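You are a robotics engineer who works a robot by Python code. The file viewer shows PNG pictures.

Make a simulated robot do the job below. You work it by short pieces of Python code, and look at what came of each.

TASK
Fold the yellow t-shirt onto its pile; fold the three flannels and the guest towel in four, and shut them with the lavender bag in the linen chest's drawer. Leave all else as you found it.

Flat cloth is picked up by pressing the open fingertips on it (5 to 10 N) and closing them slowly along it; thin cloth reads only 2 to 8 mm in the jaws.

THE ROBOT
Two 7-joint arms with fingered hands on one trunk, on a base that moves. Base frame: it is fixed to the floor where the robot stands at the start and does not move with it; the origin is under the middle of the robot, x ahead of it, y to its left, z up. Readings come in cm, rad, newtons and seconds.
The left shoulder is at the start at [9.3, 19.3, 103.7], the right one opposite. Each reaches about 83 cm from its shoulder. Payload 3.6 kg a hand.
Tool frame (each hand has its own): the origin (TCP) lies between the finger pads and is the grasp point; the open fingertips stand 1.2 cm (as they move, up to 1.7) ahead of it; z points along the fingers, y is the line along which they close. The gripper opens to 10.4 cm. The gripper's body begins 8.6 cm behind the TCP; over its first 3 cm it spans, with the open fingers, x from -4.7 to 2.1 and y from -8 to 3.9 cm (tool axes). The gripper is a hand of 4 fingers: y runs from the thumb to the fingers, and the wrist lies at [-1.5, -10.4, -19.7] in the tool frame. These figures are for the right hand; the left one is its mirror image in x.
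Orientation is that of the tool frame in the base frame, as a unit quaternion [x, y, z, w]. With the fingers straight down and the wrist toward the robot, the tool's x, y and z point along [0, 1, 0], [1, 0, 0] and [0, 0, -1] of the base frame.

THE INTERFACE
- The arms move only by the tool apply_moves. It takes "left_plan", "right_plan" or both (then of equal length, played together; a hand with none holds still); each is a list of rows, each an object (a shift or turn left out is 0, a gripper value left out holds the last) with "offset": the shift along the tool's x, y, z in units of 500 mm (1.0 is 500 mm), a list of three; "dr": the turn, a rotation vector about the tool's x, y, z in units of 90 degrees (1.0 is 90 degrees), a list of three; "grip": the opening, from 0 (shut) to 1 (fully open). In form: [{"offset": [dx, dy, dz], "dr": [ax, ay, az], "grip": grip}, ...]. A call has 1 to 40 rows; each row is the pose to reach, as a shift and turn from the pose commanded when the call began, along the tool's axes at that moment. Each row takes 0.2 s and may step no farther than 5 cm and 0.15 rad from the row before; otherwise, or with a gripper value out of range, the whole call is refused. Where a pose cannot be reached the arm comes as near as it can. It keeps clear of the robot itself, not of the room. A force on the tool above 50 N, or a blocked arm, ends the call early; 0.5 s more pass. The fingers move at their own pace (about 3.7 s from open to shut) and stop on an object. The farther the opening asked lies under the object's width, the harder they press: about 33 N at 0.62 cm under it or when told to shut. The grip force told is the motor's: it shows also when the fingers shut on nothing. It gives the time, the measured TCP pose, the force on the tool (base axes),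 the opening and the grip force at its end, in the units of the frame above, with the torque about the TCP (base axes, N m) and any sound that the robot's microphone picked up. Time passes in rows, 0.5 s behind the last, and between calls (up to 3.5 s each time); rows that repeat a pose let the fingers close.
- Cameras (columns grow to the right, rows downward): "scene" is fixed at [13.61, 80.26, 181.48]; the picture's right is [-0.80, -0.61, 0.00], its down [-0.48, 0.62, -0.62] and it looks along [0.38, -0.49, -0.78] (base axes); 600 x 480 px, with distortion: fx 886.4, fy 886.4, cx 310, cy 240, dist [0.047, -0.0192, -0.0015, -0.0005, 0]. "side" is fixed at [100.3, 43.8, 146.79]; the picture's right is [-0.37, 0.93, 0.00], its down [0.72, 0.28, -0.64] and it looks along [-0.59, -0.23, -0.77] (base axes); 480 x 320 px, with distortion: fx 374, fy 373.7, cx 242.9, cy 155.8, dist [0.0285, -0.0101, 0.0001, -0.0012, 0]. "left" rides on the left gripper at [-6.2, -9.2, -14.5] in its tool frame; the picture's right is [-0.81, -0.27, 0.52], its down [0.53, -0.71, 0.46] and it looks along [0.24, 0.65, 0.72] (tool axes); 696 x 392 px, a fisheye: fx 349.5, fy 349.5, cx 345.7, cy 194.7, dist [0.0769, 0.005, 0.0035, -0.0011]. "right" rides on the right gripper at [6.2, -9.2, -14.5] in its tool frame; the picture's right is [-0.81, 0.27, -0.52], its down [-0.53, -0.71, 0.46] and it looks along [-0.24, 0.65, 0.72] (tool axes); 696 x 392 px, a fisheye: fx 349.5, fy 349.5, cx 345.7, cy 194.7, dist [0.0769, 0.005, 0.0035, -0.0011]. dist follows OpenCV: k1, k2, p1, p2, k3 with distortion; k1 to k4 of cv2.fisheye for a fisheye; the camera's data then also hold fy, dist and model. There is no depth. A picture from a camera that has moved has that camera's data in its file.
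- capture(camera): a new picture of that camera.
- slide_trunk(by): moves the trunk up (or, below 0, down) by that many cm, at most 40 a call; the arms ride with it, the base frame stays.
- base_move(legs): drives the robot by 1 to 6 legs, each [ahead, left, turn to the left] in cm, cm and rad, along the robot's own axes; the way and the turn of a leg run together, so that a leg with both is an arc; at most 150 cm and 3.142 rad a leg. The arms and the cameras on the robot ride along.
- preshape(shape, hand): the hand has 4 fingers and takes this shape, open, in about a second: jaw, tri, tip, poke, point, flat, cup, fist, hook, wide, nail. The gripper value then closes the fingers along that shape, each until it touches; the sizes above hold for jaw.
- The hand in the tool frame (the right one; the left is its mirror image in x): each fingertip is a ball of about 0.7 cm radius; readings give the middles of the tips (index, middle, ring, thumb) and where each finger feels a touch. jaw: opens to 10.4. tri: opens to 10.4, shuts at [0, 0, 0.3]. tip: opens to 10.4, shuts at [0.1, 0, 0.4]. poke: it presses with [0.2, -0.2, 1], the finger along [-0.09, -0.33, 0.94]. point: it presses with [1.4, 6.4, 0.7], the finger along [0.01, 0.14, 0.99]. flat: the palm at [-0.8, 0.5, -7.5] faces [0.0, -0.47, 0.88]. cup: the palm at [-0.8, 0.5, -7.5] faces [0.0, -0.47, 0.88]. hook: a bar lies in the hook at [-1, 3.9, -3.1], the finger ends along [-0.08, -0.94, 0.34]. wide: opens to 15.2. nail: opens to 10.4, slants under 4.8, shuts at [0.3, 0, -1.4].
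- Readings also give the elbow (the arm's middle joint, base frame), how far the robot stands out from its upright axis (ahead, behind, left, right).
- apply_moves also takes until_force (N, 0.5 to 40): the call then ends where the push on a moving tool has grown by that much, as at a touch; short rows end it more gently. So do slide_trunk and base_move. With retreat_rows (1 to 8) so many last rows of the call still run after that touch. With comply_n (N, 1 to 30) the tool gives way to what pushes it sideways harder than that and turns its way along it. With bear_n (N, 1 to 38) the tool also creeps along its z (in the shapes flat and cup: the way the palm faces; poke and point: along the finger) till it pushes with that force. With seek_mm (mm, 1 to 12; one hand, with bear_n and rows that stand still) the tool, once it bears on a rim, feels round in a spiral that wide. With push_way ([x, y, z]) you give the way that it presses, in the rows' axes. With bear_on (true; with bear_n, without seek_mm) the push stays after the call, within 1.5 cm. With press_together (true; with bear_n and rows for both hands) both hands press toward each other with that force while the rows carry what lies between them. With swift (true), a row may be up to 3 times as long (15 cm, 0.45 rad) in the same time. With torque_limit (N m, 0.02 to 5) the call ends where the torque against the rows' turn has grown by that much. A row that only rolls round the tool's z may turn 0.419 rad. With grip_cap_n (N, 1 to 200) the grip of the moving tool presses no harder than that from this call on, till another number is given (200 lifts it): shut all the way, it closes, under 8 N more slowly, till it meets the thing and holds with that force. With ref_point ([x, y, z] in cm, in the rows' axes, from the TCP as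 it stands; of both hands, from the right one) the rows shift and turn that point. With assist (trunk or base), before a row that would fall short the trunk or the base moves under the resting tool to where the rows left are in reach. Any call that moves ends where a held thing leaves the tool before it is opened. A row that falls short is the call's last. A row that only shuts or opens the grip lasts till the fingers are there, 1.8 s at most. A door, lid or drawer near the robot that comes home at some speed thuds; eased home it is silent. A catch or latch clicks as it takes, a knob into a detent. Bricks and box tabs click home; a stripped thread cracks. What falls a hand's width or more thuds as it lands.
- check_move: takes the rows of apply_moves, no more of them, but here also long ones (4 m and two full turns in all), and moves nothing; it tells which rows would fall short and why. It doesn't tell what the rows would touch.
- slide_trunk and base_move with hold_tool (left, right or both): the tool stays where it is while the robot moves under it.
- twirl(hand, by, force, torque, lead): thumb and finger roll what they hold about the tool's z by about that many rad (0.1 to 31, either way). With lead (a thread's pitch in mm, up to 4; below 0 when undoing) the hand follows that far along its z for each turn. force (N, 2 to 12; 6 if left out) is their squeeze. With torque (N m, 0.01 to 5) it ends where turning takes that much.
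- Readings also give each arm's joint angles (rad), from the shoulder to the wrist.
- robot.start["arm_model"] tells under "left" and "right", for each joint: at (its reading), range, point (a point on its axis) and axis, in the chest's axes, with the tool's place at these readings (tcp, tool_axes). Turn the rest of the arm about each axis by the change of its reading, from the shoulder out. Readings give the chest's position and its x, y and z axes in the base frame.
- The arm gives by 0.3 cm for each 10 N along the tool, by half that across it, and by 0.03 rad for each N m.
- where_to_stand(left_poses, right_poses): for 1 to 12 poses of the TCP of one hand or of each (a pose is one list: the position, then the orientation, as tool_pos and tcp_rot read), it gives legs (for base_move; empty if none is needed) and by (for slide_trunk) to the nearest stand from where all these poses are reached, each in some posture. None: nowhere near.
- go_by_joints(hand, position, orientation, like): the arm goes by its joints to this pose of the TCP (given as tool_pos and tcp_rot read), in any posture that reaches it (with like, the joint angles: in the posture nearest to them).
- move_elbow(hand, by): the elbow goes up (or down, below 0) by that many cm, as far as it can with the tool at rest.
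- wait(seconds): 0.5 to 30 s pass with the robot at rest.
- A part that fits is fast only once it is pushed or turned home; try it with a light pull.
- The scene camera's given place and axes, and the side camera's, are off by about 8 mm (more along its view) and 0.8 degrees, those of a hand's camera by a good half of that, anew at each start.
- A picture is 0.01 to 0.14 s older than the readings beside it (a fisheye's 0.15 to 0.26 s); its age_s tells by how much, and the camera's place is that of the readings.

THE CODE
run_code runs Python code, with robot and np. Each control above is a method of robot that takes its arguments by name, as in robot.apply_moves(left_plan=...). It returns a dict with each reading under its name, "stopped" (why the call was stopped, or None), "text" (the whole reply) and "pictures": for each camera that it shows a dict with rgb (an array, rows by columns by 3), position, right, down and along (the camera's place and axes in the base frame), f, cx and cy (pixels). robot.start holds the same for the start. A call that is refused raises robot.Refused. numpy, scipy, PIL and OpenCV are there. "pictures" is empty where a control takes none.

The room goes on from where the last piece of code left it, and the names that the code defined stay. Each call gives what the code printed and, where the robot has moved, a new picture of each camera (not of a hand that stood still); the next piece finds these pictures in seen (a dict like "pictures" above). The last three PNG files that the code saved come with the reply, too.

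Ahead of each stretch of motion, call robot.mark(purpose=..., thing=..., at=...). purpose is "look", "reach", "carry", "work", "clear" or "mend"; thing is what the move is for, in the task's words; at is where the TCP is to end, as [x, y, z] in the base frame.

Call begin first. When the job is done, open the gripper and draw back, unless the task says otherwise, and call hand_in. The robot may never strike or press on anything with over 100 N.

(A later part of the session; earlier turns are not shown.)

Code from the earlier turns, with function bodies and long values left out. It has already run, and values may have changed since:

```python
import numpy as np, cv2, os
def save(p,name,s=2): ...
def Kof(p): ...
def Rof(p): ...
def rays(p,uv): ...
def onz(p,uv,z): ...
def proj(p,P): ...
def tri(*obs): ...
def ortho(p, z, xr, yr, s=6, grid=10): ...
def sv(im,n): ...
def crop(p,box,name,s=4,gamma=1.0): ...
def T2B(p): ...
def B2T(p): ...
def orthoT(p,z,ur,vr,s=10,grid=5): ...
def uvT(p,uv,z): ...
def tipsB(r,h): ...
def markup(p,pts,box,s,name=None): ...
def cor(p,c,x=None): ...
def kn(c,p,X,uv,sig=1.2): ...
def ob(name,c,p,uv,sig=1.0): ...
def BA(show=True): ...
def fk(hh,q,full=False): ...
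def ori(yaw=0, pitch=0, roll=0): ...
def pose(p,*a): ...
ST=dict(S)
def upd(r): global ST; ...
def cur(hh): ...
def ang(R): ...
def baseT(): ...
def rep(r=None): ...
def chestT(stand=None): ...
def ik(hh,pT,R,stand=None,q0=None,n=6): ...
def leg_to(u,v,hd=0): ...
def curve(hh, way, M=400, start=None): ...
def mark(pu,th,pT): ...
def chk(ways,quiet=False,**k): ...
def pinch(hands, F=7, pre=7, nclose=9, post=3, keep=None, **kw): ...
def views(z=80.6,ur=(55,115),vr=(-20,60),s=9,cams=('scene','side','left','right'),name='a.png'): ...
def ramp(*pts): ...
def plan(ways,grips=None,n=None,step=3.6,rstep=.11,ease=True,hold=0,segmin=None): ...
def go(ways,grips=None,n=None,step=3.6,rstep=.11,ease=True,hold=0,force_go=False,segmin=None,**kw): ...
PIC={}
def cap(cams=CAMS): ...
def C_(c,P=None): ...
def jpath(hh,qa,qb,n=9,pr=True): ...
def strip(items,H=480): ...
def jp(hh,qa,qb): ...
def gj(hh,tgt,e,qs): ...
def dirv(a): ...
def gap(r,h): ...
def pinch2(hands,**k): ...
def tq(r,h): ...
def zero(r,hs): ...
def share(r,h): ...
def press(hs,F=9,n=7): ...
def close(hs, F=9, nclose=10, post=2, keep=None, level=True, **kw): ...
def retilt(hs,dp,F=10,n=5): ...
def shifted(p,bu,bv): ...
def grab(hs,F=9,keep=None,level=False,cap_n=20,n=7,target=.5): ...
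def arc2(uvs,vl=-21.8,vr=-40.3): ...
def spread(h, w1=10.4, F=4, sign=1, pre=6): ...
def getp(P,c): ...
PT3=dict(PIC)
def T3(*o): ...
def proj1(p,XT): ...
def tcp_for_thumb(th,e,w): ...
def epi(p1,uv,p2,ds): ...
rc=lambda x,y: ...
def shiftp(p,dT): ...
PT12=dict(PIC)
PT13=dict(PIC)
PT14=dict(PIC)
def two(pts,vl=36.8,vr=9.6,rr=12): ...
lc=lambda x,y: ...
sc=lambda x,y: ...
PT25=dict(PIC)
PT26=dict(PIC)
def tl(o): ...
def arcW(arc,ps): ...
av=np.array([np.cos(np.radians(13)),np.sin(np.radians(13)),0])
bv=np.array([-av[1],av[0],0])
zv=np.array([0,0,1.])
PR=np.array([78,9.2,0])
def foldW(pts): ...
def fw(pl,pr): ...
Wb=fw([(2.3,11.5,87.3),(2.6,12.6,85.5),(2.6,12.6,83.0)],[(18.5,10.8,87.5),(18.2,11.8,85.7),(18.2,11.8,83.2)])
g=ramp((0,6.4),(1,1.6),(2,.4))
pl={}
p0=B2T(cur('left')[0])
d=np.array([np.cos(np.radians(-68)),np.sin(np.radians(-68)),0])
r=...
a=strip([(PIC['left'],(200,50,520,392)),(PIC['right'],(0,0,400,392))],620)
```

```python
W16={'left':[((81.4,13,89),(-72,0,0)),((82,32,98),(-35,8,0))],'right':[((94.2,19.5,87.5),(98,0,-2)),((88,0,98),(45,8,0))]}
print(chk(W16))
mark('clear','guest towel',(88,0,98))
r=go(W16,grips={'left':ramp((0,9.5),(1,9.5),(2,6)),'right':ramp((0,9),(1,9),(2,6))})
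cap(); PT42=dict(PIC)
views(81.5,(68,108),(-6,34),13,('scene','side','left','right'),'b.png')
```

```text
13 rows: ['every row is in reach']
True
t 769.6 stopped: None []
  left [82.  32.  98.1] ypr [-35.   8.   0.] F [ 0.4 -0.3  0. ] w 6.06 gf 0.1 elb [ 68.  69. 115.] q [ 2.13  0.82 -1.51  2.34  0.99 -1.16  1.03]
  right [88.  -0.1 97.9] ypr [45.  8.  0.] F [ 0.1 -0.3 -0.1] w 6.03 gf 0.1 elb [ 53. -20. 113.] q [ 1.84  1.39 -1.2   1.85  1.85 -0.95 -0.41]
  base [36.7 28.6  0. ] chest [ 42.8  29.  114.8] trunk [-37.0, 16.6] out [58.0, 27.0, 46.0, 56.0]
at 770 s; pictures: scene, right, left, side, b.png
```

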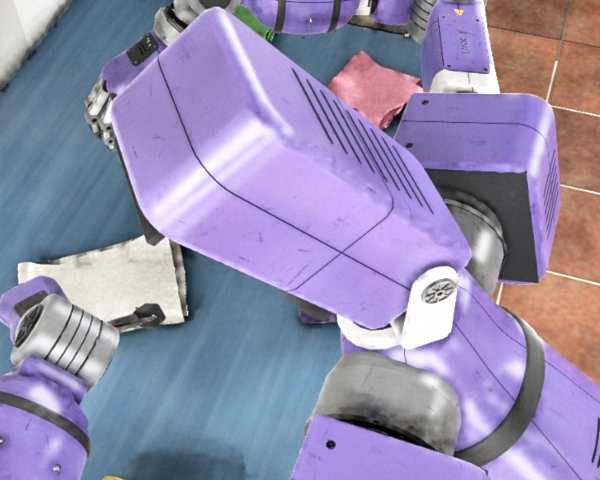

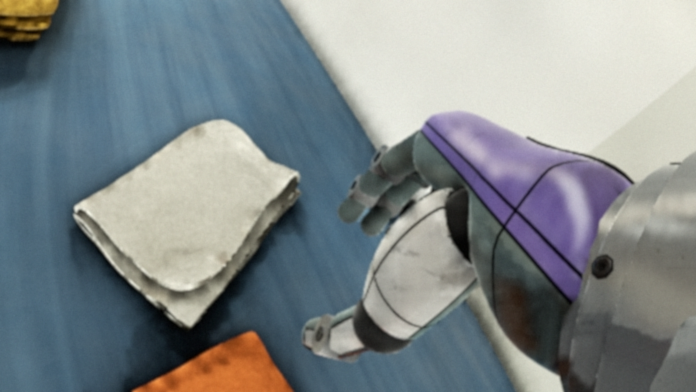

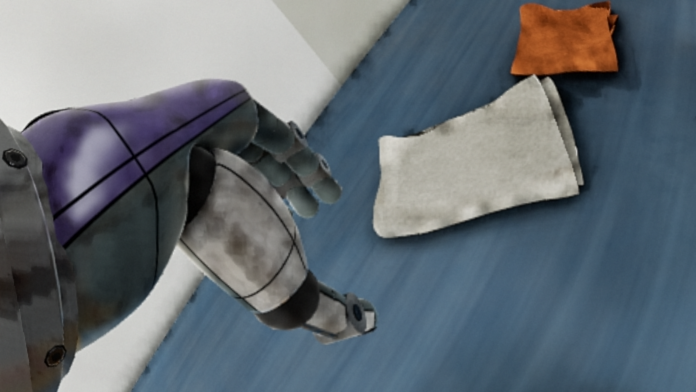

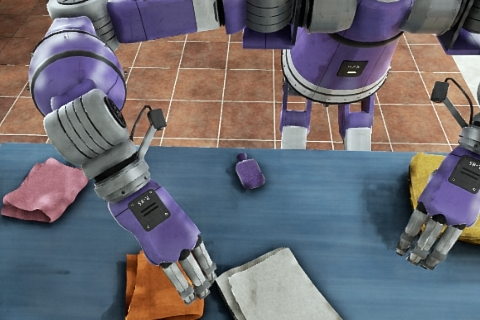

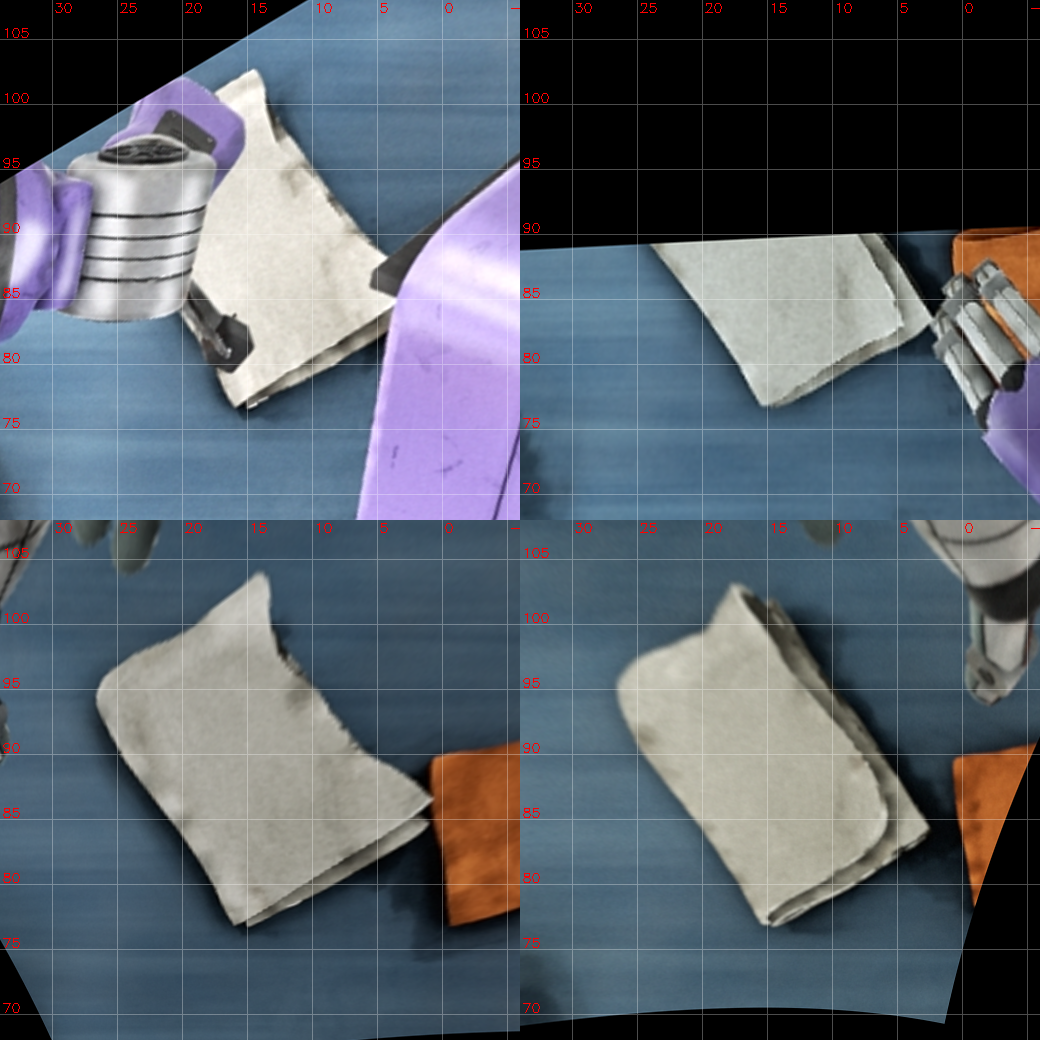

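```python
crop(PIC['right'],(60,100,320,340),'a.png',4.5,1.2)
Lf,Rr,S=C_('left'),C_('right'),C_('side')
print('top corner',T3((Lf,(533,75)),(S,(231,283))),T3((Lf,(533,75)),(Rr,(178,288))))
a=strip([(PT12['left'],(440,0,696,260)),(PT14['left'],(440,0,696,260))],600);sv(a,'b.png')
a=strip([(PT26['left'],(500,180,696,392)),(PT25['left'],(560,180,696,340)),(PT13['scene'],(250,0,520,90))],330);sv(a,'c.png')
```

```text
top corner (array([84.9,  5. , 84.7]), [0.47, 0.47]) (array([83.8,  5.1, 85.1]), [0.49, 0.49])
at 770 s; pictures: a.png, b.png, c.png
```

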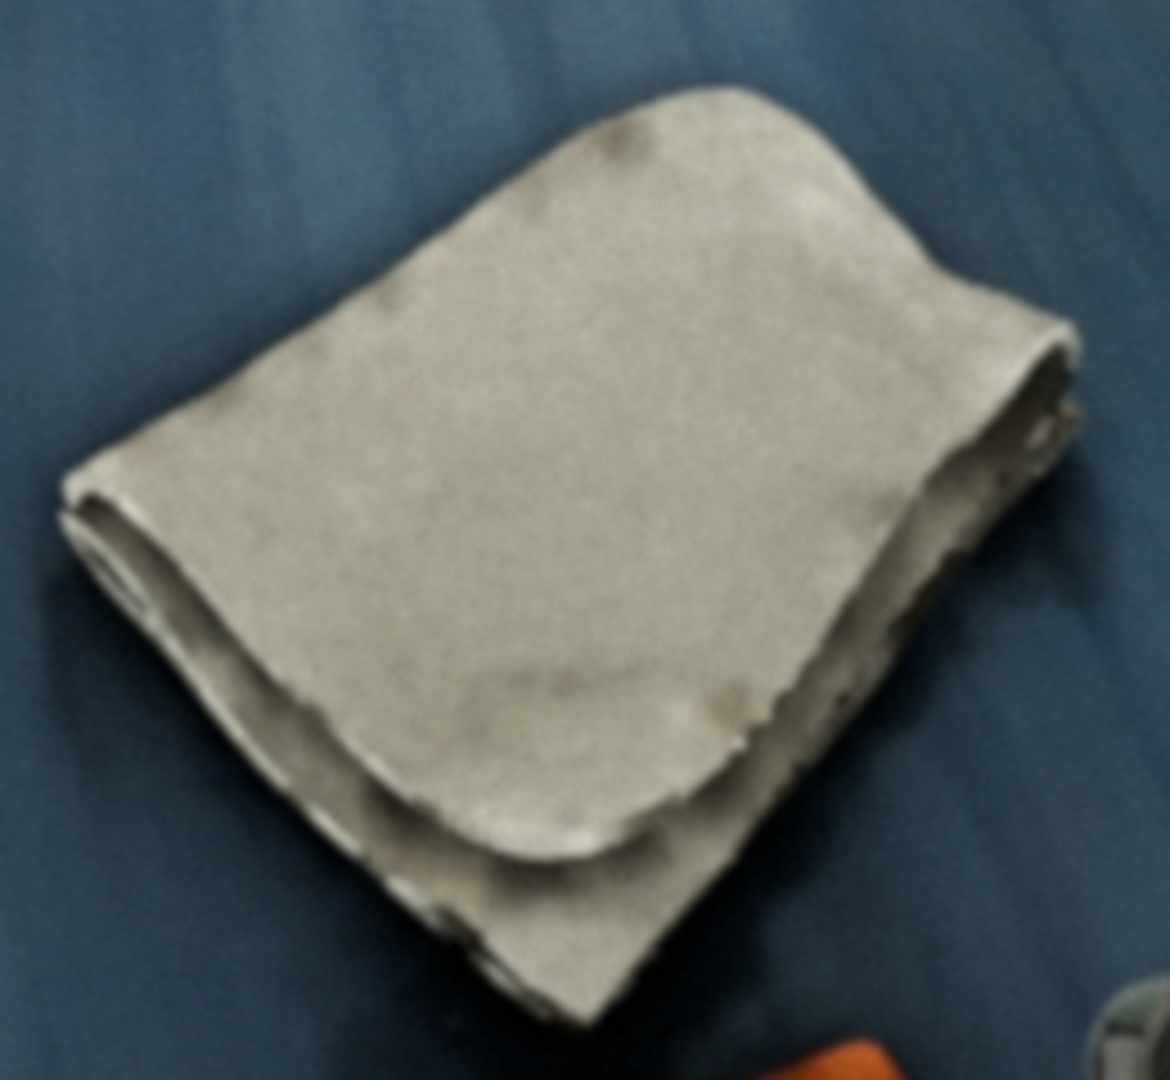

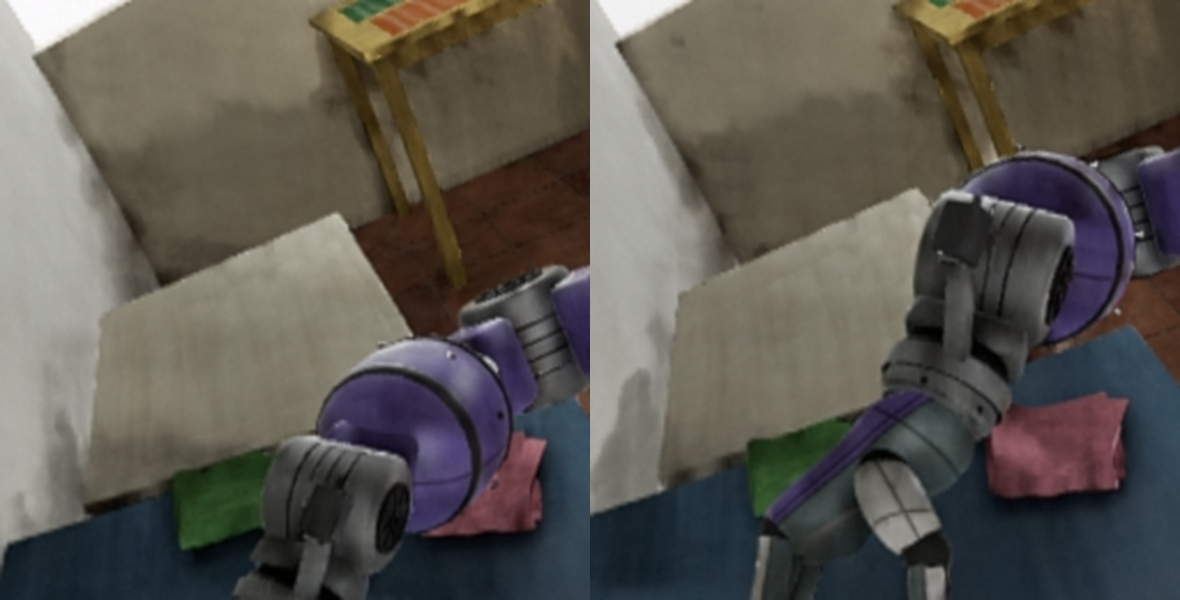

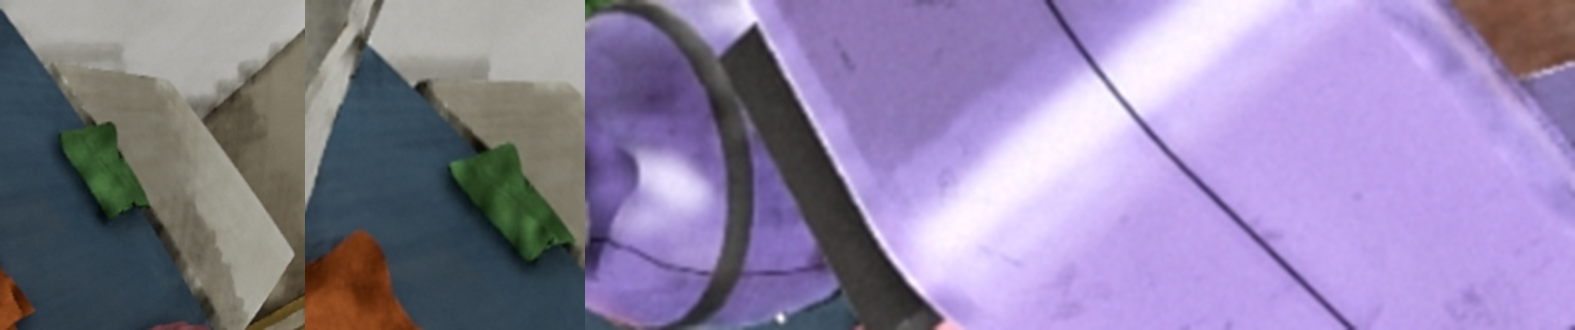

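```python
La,Lb=C_('left',PT12),C_('left',PT26)
print('back-left',T3((La,(479,216.6)),(Lb,(535.3,222.4))))
print('back-right',T3((La,(484,137)),(Lb,(610,233))))
print('front-right',T3((La,(586,92)),(Lb,(688,341))))
Cs=C_('scene',PT3)
for z in (72,76,80): print(z,uvT(Cs,(408,33),z),uvT(La,(586,92),z),uvT(La,(479,216.6),z))
crop(PT3['scene'],(260,0,520,90),'a.png',5,1.5)
print('other table leg',uvT(La,(440+460/2.308,288/2.308),0),uvT(La,(440+403/2.308,215/2.308),0),'wall foot',uvT(La,(440+500/2.308,165/2.308),0))
```

```text
back-left (array([111.5, -53.7,  81.4]), [0.24, 0.24])
back-right (array([ 111. , -106.6,   83.2]), [0.4, 0.4])
front-right (array([  65.7, -109.1,   82.7]), [0.54, 0.54])
72 [[ 65.7 -62.4  72. ]] [[  63.4 -134.    72. ]] [[116.6 -67.1  72. ]]
76 [[ 64.8 -57.5  76. ]] [[  64.1 -124.6   76. ]] [[114.4 -61.5  76. ]]
80 [[ 63.8 -52.7  80. ]] [[  64.7 -115.2   80. ]] [[112.1 -55.8  80. ]]
other table leg [[  30.2 -211.5    0. ]] [[  30.7 -275.9    0. ]] wall foot [[ -11.5 -283.3    0. ]]
at 770 s; pictures: a.png
```

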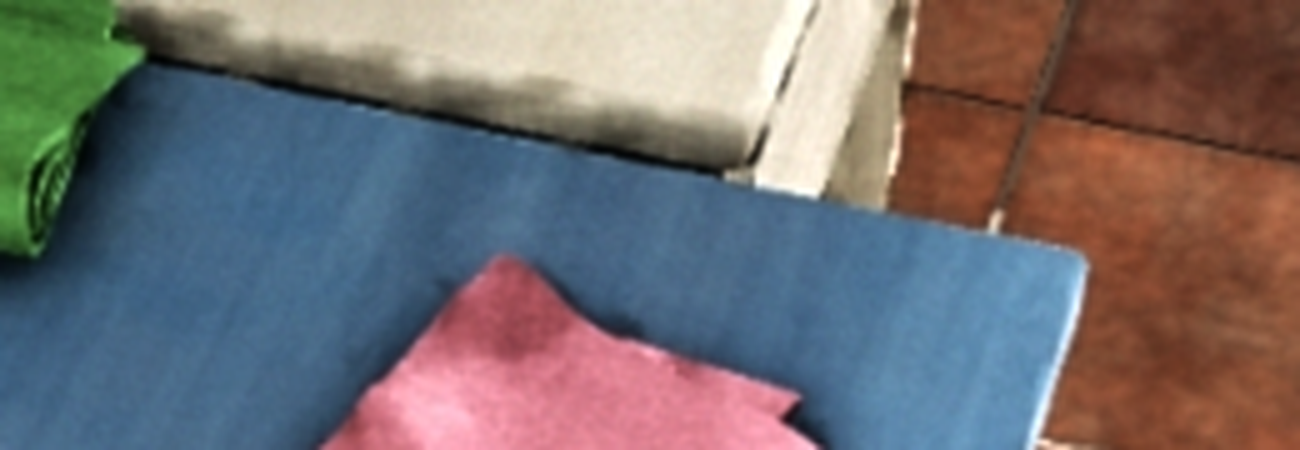

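```python
S=C_('side',PT3);print(uvT(S,(130,25),0),uvT(S,(360,28),0))
mark('reach','linen chest drawer',(59,-96,98))
r=robot.base_move(legs=[leg_to(8,-67,0)]);rep(r)
cap(); PC0=dict(PIC)
crop(PIC['left'],(300,0,696,392),'a.png',2.6,1.0)
crop(PIC['right'],(0,0,400,392),'b.png',2.6,1.0)
```

```text
[[-131.3  -84.4    0. ]] [[-133.9   79.3    0. ]]
t 778.4 stopped: None []
  left [ 54.8 -63.   98.1] ypr [-33.   8.   0.] F [ 0.5 -0.1 -0.2] w 6.06 gf 0.0 elb [ 40. -26. 115.] q [ 2.13  0.82 -1.51  2.34  1.   -1.16  1.03]
  right [ 61.7 -94.8  97.9] ypr [47.  8.  0.] F [ 0.1 -0.3  0. ] w 6.03 gf 0.0 elb [  27. -116.  113.] q [ 1.84  1.39 -1.2   1.85  1.85 -0.95 -0.41]
  base [  9.7 -67.5   1.7] chest [ 15.7 -67.  114.8] trunk [-37.1, 16.5] out [58.0, 27.0, 46.0, 56.0]
at 778 s; pictures: scene, right, left, side, a.png, b.png
```

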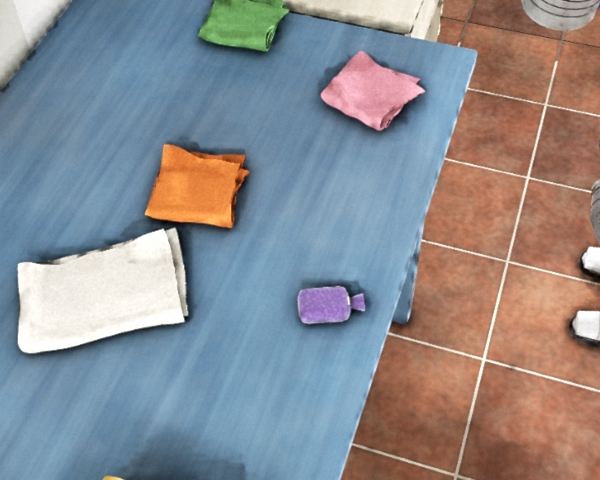

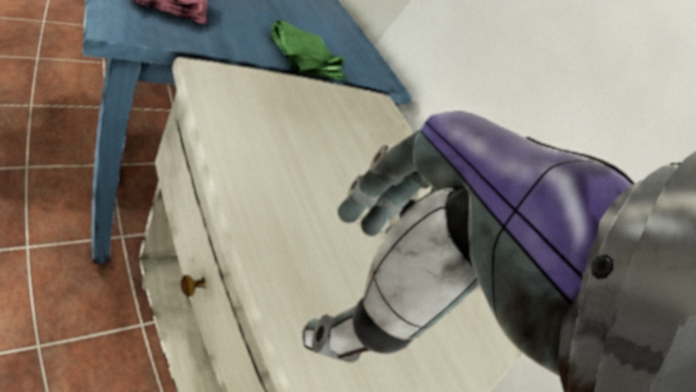

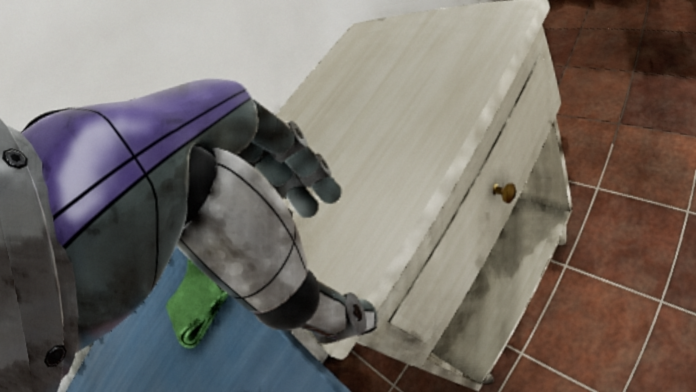

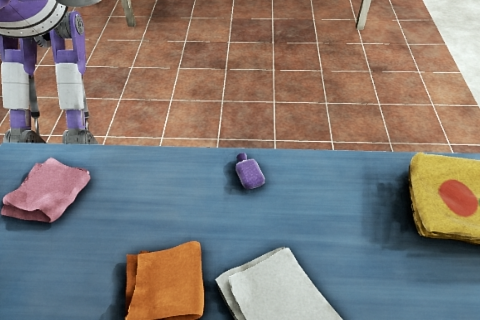

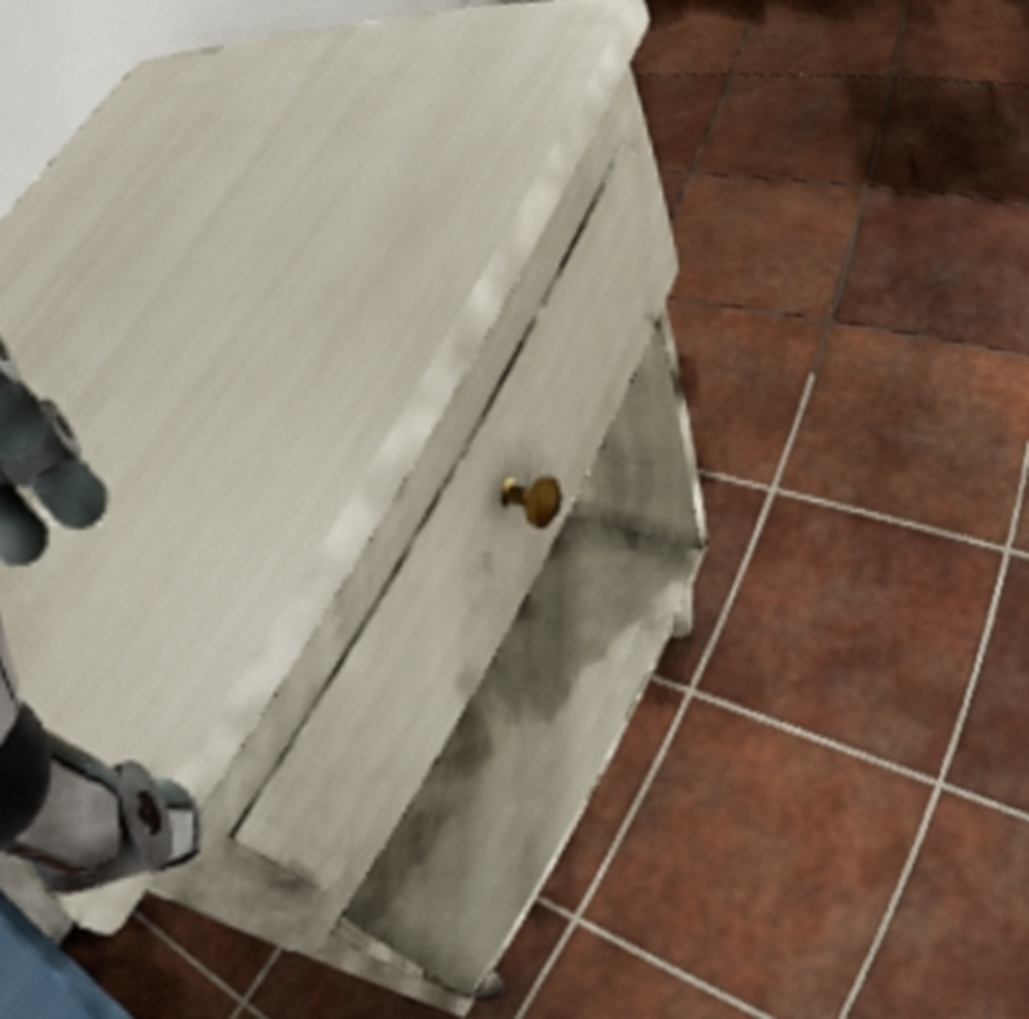

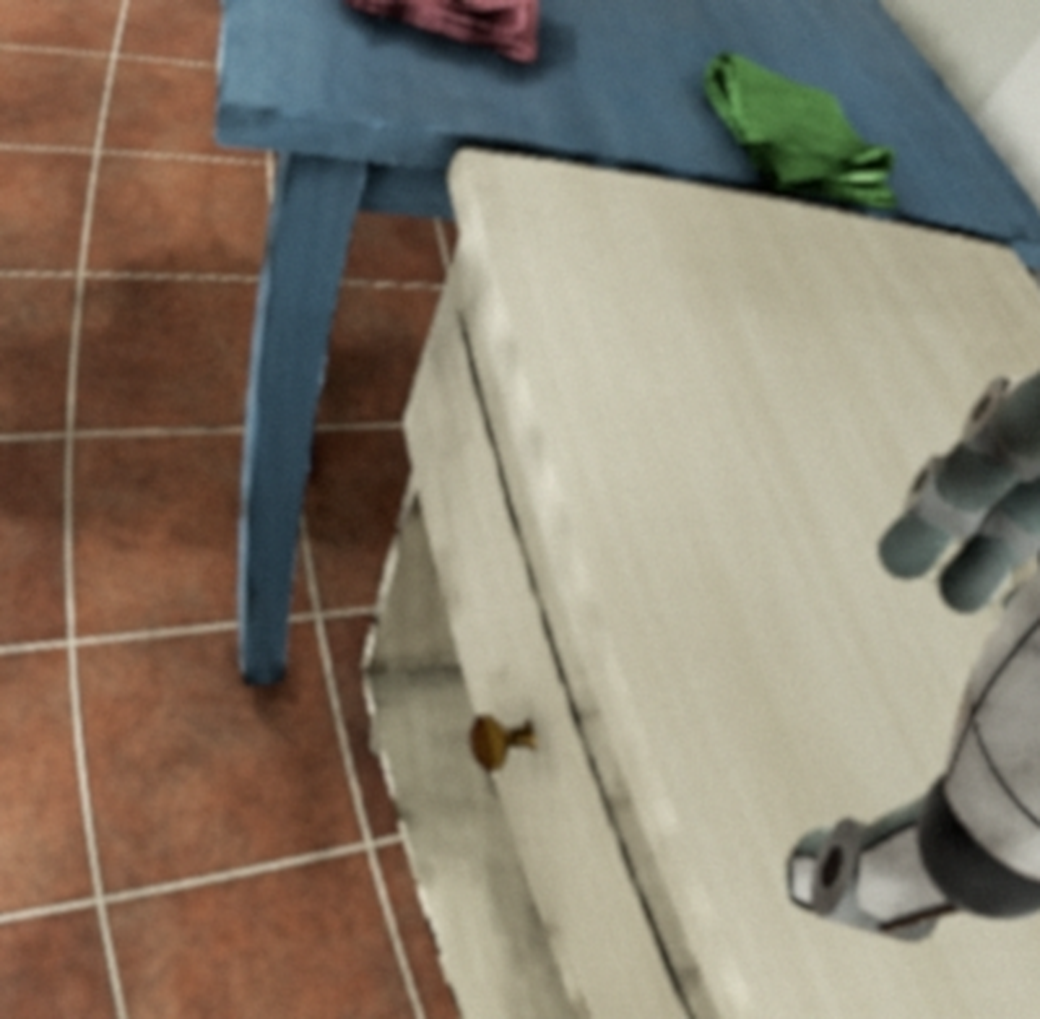

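```python
Lf,Rr=C_('left'),C_('right')
lc=lambda x,y:(300+x/2.6,y/2.6); rc=lambda x,y:(x/2.6,y/2.6)
kn_=T3((Lf,lc(544,501)),(Rr,rc(489,742)));print('knob head',kn_)
print('knob foot',T3((Lf,lc(510,491)),(Rr,rc(527,736))))
print('drawer top-left',T3((Lf,lc(233,833)),(Rr,rc(462,315))))
print('top corner left',T3((Lf,lc(105,925)),(Rr,rc(458,160))))
print('front bottom-left',T3((Lf,lc(318,950)),(Rr,rc(405,425))))
def onu(p,uv,u):
    o=B2T(p['position']);d=B2T(rays(p,uv)[0]);return (o+d*(u-o[0])/d[0]).round(1)
for u in (64,65,66):
    print(u,[onu(Lf,lc(*x),u).tolist() for x in ((233,833),(325,890),(625,150),(676,268),(318,950))])
d=np.linalg.norm(T2B(kn_[0])-np.array(Lf['position']));print('knob dia',52/2.6/349.5*d, 54/2.6/349.5*np.linalg.norm(T2B(kn_[0])-np.array(Rr['position'])))
a=strip([(PIC['left'],(480,170,530,215)),(PIC['right'],(170,263,220,308))],450);sv(a,'a.png')
```

```text
knob head (array([ 62.8, -84.2,  68.4]), [0.04, 0.04])
knob foot (array([ 64.8, -84.3,  68.4]), [0.04, 0.04])
drawer top-left (array([ 65.4, -60.8,  73.6]), [0.02, 0.02])
top corner left (array([ 64.2, -55. ,  79.9]), [0.29, 0.29])
front bottom-left (array([ 65.1, -57.5,  59.3]), [0.05, 0.05])
64 [[64.0, -60.9, 75.7], [64.0, -60.8, 65.0], [64.0, -104.3, 75.8], [64.0, -107.5, 63.1], [64.0, -57.7, 61.6]]
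65 [[65.0, -60.8, 74.1], [65.0, -60.7, 63.0], [65.0, -106.2, 74.2], [65.0, -109.5, 60.9], [65.0, -57.5, 59.4]]
66 [[66.0, -60.8, 72.5], [66.0, -60.7, 60.9], [66.0, -108.2, 72.6], [66.0, -111.6, 58.8], [66.0, -57.3, 57.1]]
knob dia 2.9538436821650382 2.7895544652994526
at 778 s; pictures: a.png
```

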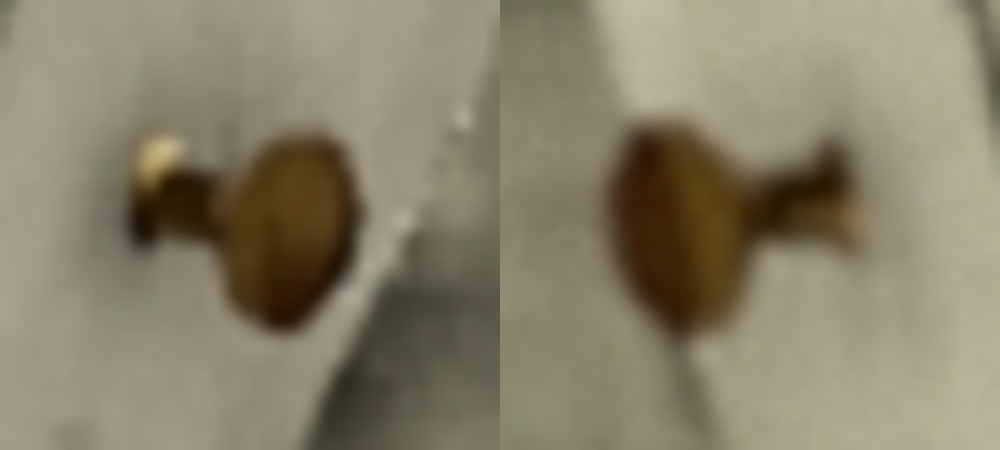

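```python
q0=np.array(ST['right_joint angles'])
for e_ in ((90,0,-60),(90,0,-75),(0,70,0),(20,70,0)):
    q=q0;print(e_)
    for pp in ((57,-84.2,74),(63.8,-84.2,68.5),(48,-84.2,68.5),(32,-84.2,68.5)):
        er,q,el=ik('right',pp,ori(*e_),None,q,1);print('   ',pp,er,q,el)
    chk({'right':[((54,-88,86),tuple(.6*np.array(e_)+.4*np.array([47,8,0]))),((56,-84.2,73),e_),((63.8,-84.2,68.5),e_),((32,-84.2,68.5),e_)]},step=4.5,rstep=.14)
```

```text
(90, 0, -60)
    (57, -84.2, 74) 0.0 [ 0.41  0.98 -0.57  2.    0.65 -0.14 -1.17] [  19. -111.   95.]
    (63.8, -84.2, 68.5) 0.0 [ 0.61  0.75 -0.6   1.61  1.67 -0.23 -2.3 ] [  23. -106.   90.]
    (48, -84.2, 68.5) 0.0 [ 0.21  1.02 -0.7   1.99  1.47  0.18 -2.13] [  15. -112.   96.]
    (32, -84.2, 68.5) 0.0 [-0.11  1.15 -0.9   2.09  1.23  0.61 -2.13] [  11. -114.  101.]
35 rows: ['every row is in reach']
(90, 0, -75)
    (57, -84.2, 74) 0.0 [ 0.93  1.12 -1.4   1.89  1.51  0.54 -2.05] [  26. -113.   99.]
    (63.8, -84.2, 68.5) 0.0 [ 1.05  0.9  -1.44  1.49  1.23  0.53 -1.69] [  30. -109.   95.]
    (48, -84.2, 68.5) 0.0 [ 0.75  1.08 -1.49  1.83  1.35  0.77 -2.05] [  23. -112.   97.]
    (32, -84.2, 68.5) 0.0 [ 0.45  1.1  -1.63  1.89  1.2   1.09 -2.21] [  17. -113.   97.]
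38 rows: ['every row is in reach']
(0, 70, 0)
    (57, -84.2, 74) 0.0 [ 0.73  0.75 -1.32  1.6   1.53  1.41 -0.85] [  24. -105.   90.]
    (63.8, -84.2, 68.5) 0.0 [ 0.86  0.53 -1.33  1.13  1.51  1.34 -0.6 ] [ 28. -99.  87.]
    (48, -84.2, 68.5) 0.0 [ 0.58  0.67 -1.4   1.44  1.4   1.6  -0.76] [  20. -103.   88.]
    (32, -84.2, 68.5) 0.0 [ 0.32  0.67 -1.5   1.44  1.22  1.89 -0.81] [  13. -103.   88.]
36 rows: ['every row is in reach']
(20, 70, 0)
    (57, -84.2, 74) 0.0 [ 0.82  0.89 -1.4   1.53  1.3   1.24 -0.49] [  25. -108.   93.]
    (63.8, -84.2, 68.5) 0.0 [ 0.94  0.63 -1.43  1.03  1.24  1.25 -0.23] [  30. -102.   89.]
    (48, -84.2, 68.5) 0.0 [ 0.67  0.81 -1.48  1.39  1.21  1.46 -0.48] [  22. -107.   90.]
    (32, -84.2, 68.5) 0.0 [ 0.4   0.82 -1.57  1.42  1.06  1.74 -0.62] [  16. -107.   91.]
34 rows: ['every row is in reach']
at 778 s; pictures: scene, side
```

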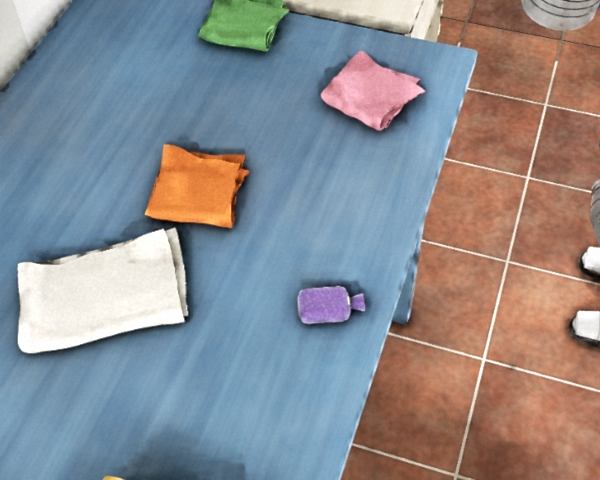

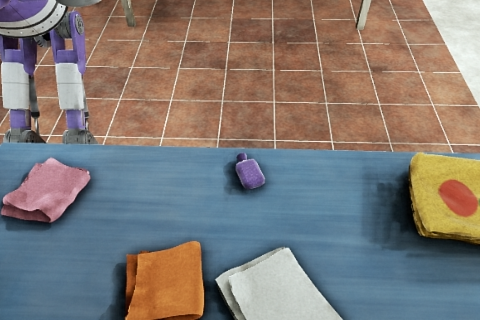

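```python
ek=(90,0,-84)
Wk={'right':[((55,-89,87),(66,3,-35)),((54,-85,74),(86,0,-72)),((58.5,-84.2,68.8),ek)]}
print(chk(Wk))
mark('reach','linen chest drawer',(58.5,-84.2,68.8))
r=go(Wk,grips={'right':4.6})
cap(('left','right')); PC1=dict(PIC)
a=strip([(PIC['left'],(440,110,620,260)),(PIC['right'],(220,150,440,392))],560);sv(a,'a.png')
```

```text
18 rows: ['every row is in reach']
True
t 782.5 stopped: None []
  left [ 54.8 -63.   98.2] ypr [-33.   8.   0.] F [ 0.6 -0.1 -0.2] w 6.06 gf 0.0 elb [ 40. -26. 115.] q [ 2.13  0.82 -1.51  2.34  1.   -1.16  1.03]
  right [ 58.5 -84.1  68.8] ypr [ 90.   0. -84.] F [-0.2 -0.5 -0.3] w 4.68 gf 0.1 elb [  28. -109.   95.] q [ 0.97  0.92 -1.54  1.53 -1.91 -0.8   1.29]
  base [  9.6 -67.5   1.7] chest [ 15.6 -67.1 114.7] trunk [-37.1, 16.5] out [52.0, 27.0, 46.0, 49.0]
at 782 s; pictures: scene, right, side, a.png
```

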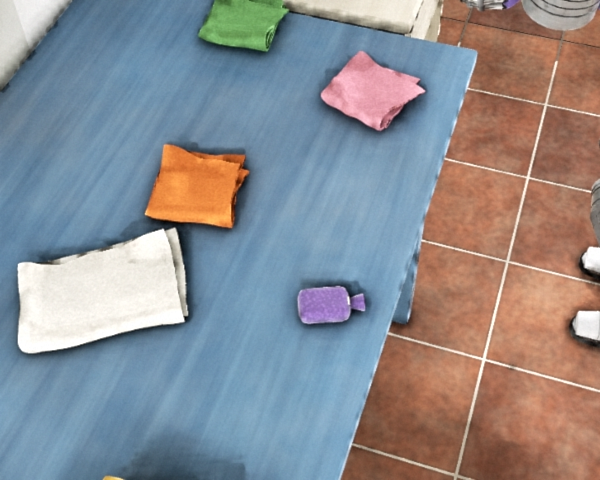

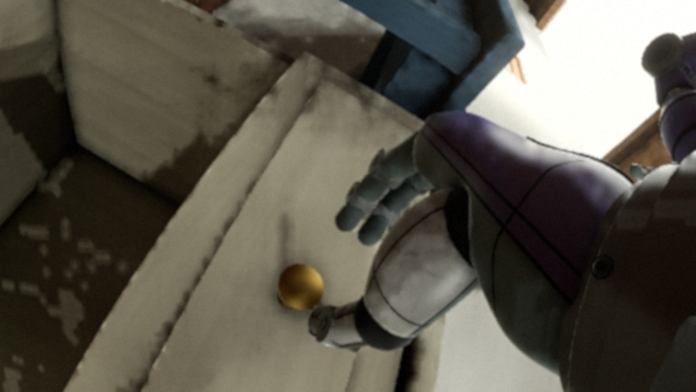

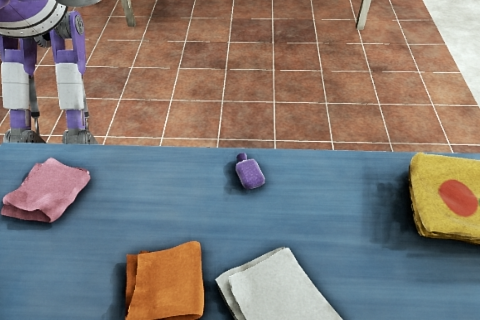

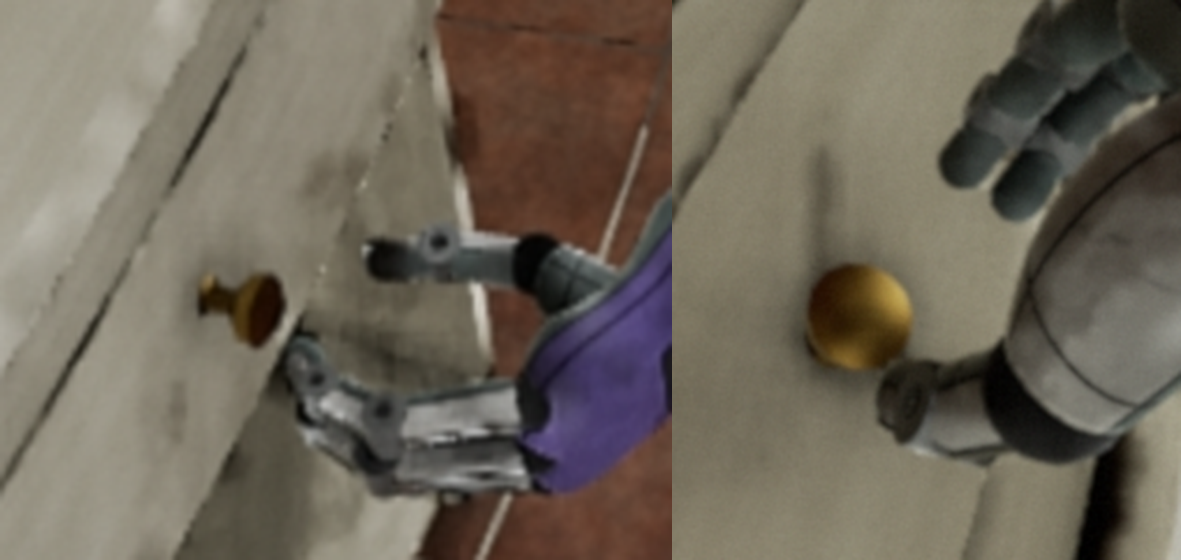

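```python
k1=T3((C_('left'),(509.2,193)),(C_('right'),(301,287)));k2=T3((C_('right',PC0),(188,285.4)),(C_('right'),(301,287)));print(k1,k2)
kk=(k1[0]+k2[0])/2
tg=np.array([64.2,kk[1],kk[2]-.1])
mark('reach','linen chest drawer',tg)
r=go({'right':[(tg-[2,0,0],ek),(tg,ek)]},segmin=[3,4],ease=False,until_force=3)
print(B2T(tipsB(r,'right')).round(1),r.get('right_touch'))
cap(('left','right'))
a=strip([(PIC['left'],(440,110,620,260)),(PIC['right'],(220,150,440,392))],560);sv(a,'a.png')
```

```text
(array([ 62.9, -84.4,  68. ]), [0.05, 0.05]) (array([ 63. , -84.2,  68. ]), [0.1, 0.1])
t 785.3 stopped: None [('right_touch', [None, [-1.53, 2.8, 1.05], None, None])]
  left [ 54.8 -63.   98.2] ypr [-33.   8.   0.] F [ 0.5  0.  -0.2] w 6.06 gf 0.0 elb [ 40. -26. 115.] q [ 2.13  0.82 -1.51  2.34  1.   -1.16  1.03]
  right [ 64.2 -84.4  67.9] ypr [ 90.  -0. -84.] F [-0.6  0.   0.4] w 4.68 gf 0.0 elb [  31. -107.   94.] q [ 1.07  0.83 -1.54  1.34 -1.96 -0.75  1.44]
  base [  9.6 -67.5   1.7] chest [ 15.6 -67.1 114.7] trunk [-37.1, 16.5] out [55.0, 27.0, 46.0, 47.0]
[[ 64.5 -81.5  67.3]
 [ 64.6 -81.4  68.9]
 [ 64.6 -81.4  70.7]
 [ 64.5 -87.6  67.8]] [None, [-1.53, 2.8, 1.05], None, None]
at 785 s; pictures: scene, right, side, a.png
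```

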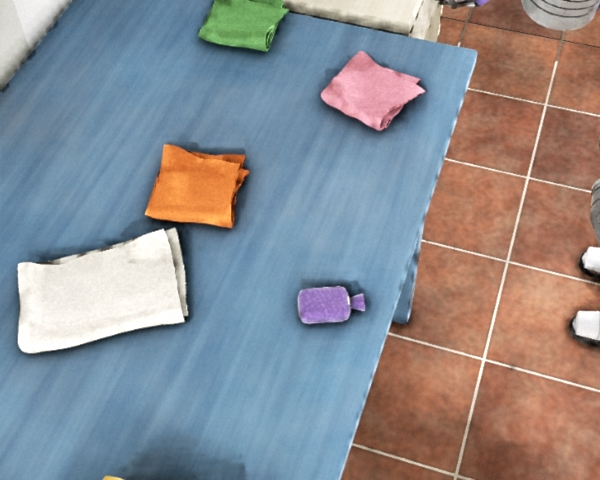

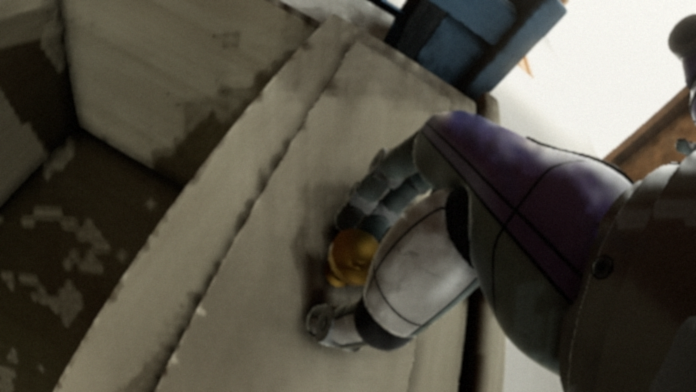

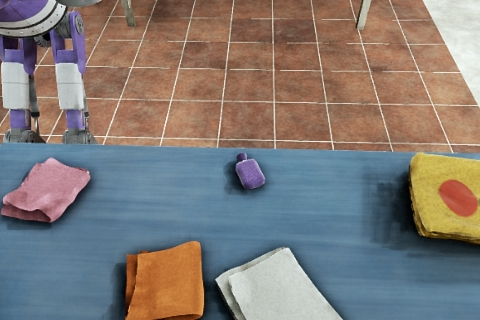

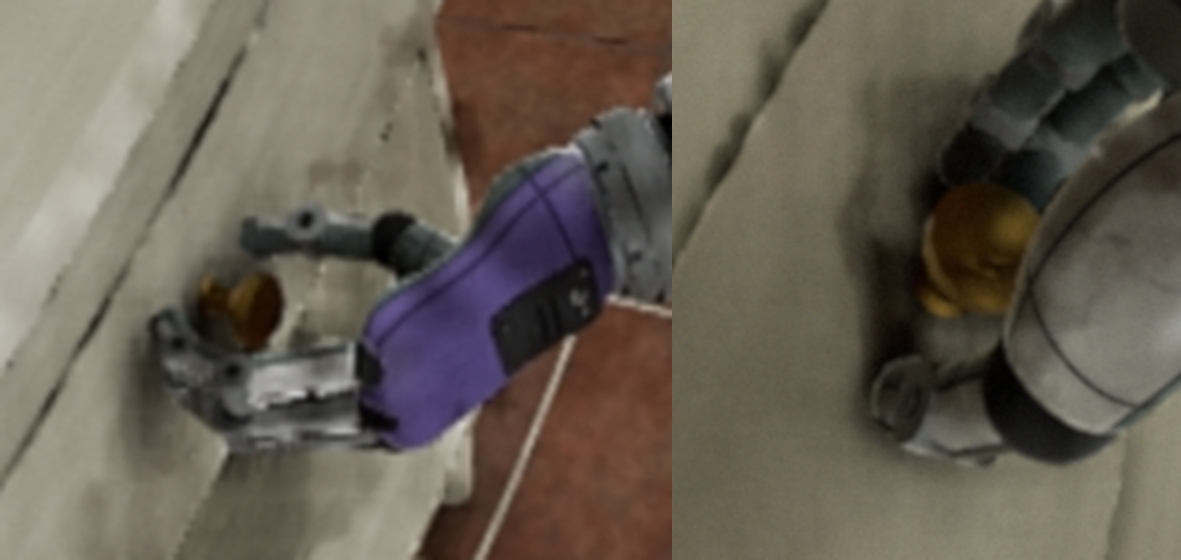

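```python
mark('work','linen chest drawer',(59,-84.4,67.9))
rows=[{'offset':[0,0,-.15/50],'grip':max(0,(4.6-.56*i))/10.4} for i in range(1,10)]+[{'offset':[0,0,-.15/50],'grip':0}]*2
r=robot.apply_moves(right_plan=rows,grip_cap_n=25);rep(r);print(r['right_fingertips'])
p0=B2T(cur('right')[0])
r=go({'right':[(p0-[5,0,0],ek)]},n=7,comply_n=8,until_force=30)
cap(('left','right'))
a=strip([(PIC['left'],(400,80,640,340)),(PIC['right'],(220,150,440,392))],560);sv(a,'a.png')
```

```text
t 788.6 stopped: None [('right_touch', [[0.35, 1.27, -0.25], [-0.63, 1.27, 0.92], None, [-0.01, -1.27, -1.04]])]
  left [ 54.8 -63.   98.1] ypr [-33.   8.   0.] F [ 0.4 -0.1 -0.2] w 6.06 gf 0.1 elb [ 40. -26. 115.] q [ 2.13  0.82 -1.51  2.34  1.   -1.16  1.03]
  right [ 64.2 -84.6  67.9] ypr [ 90.  -0. -84.] F [ 2.5 -4.5  0.2] w 1.56 gf 25.1 elb [  31. -107.   94.] q [ 1.08  0.83 -1.55  1.34 -1.97 -0.76  1.46]
  base [  9.6 -67.5   1.7] chest [ 15.7 -67.1 114.7] trunk [-37.1, 16.5] out [55.0, 27.0, 46.0, 47.0]
[[0.67, 1.19, 0.26], [-1.13, 1.39, 0.24], [-2.91, 1.14, 0.08], [0.1, -1.11, 0.12]]
t 791.1 stopped: None [('right_touch', [[0.44, 1.39, -0.55], [-0.58, 1.09, 0.99], None, [0.02, -1.14, -0.83]])]
  left [ 54.9 -63.   98.1] ypr [-33.   8.   0.] F [ 0.4 -0.  -0.3] w 6.06 gf 0.0 elb [ 40. -26. 115.] q [ 2.13  0.82 -1.51  2.34  1.   -1.16  1.03]
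  right [ 59.7 -84.6  67.9] ypr [ 90.  -0. -84.] F [11.1 -4.3  0.3] w 1.51 gf 25.1 elb [  28. -108.   94.] q [ 0.98  0.9  -1.53  1.47 -1.93 -0.8   1.32]
  base [  9.6 -67.5   1.7] chest [ 15.8 -67.1 114.7] trunk [-37.1, 16.5] out [52.0, 27.0, 46.0, 48.0]
at 791 s; pictures: scene, right, side, a.png
```

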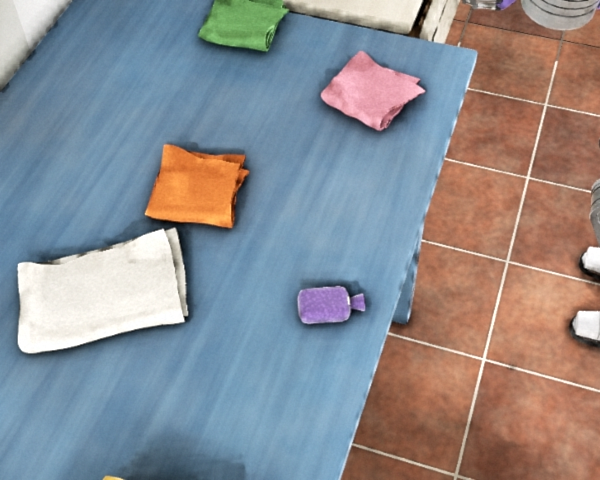

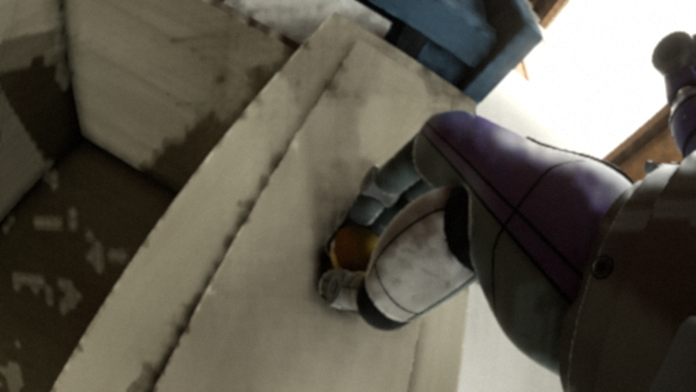

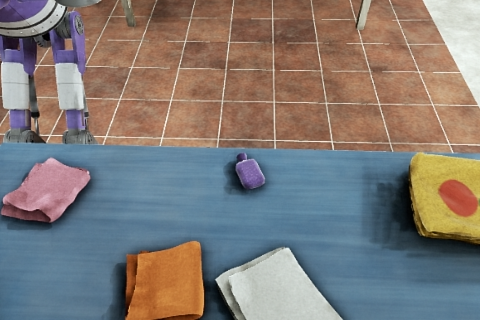

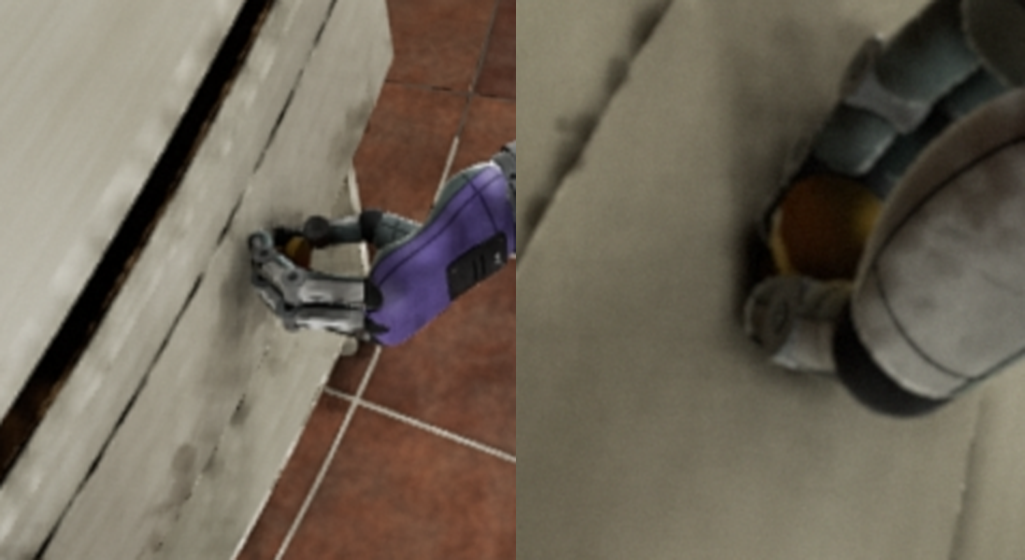

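```python
p0=B2T(cur('right')[0])
mark('work','linen chest drawer',(33,-84.6,67.9))
r=go({'right':[(p0-[14.4,0,0],ek)]},step=1.6,comply_n=6)
p0=B2T(cur('right')[0])
if r.get('stopped') is None and abs(B2T(ST['right_force'])[0])<18:
    r=go({'right':[(p0-[13,0,0],ek)]},step=1.2,ease=False,comply_n=6,until_force=10)
cap(); PC2=dict(PIC)
crop(PIC['left'],(250,0,696,392),'a.png',2.4,1.0)
```

```text
t 793.7 stopped: None [('right_touch', [[0.54, 1.43, -0.78], [-0.64, 1.1, 0.97], None, [0.02, -1.26, -0.92]])]
  left [ 54.9 -63.1  98.1] ypr [-33.   8.   0.] F [ 0.4 -0.  -0.2] w 6.06 gf 0.1 elb [ 40. -26. 115.] q [ 2.13  0.82 -1.51  2.34  1.   -1.16  1.03]
  right [ 45.3 -84.7  67.9] ypr [ 90.  -0. -84.] F [11.2 -6.4  0.2] w 1.48 gf 25.2 elb [  22. -111.   95.] q [ 0.7   1.02 -1.56  1.71 -1.95 -1.    1.08]
  base [  9.6 -67.5   1.7] chest [ 15.7 -67.1 114.7] trunk [-37.1, 16.5] out [52.0, 27.0, 46.0, 51.0]
t 799.2 stopped: None [('right_touch', [[0.43, 1.37, -0.75], [-0.6, 1.0, 0.85], None, [0.13, -1.16, -0.87]])]
  left [ 54.9 -63.1  98.1] ypr [-33.   8.   0.] F [ 0.5 -0.1 -0.3] w 6.06 gf 0.1 elb [ 40. -26. 115.] q [ 2.13  0.82 -1.51  2.34  1.   -1.16  1.03]
  right [ 32.4 -84.9  67.9] ypr [ 91.  -0. -84.] F [11.4 -5.9 -2.4] w 1.48 gf 25.3 elb [  17. -112.   95.] q [ 0.45  1.03 -1.63  1.73 -2.06 -1.22  0.95]
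  base [  9.6 -67.5   1.7] chest [ 15.7 -67.1 114.7] trunk [-37.1, 16.5] out [52.0, 27.0, 46.0, 51.0]
at 799 s; pictures: scene, right, side, a.png
```

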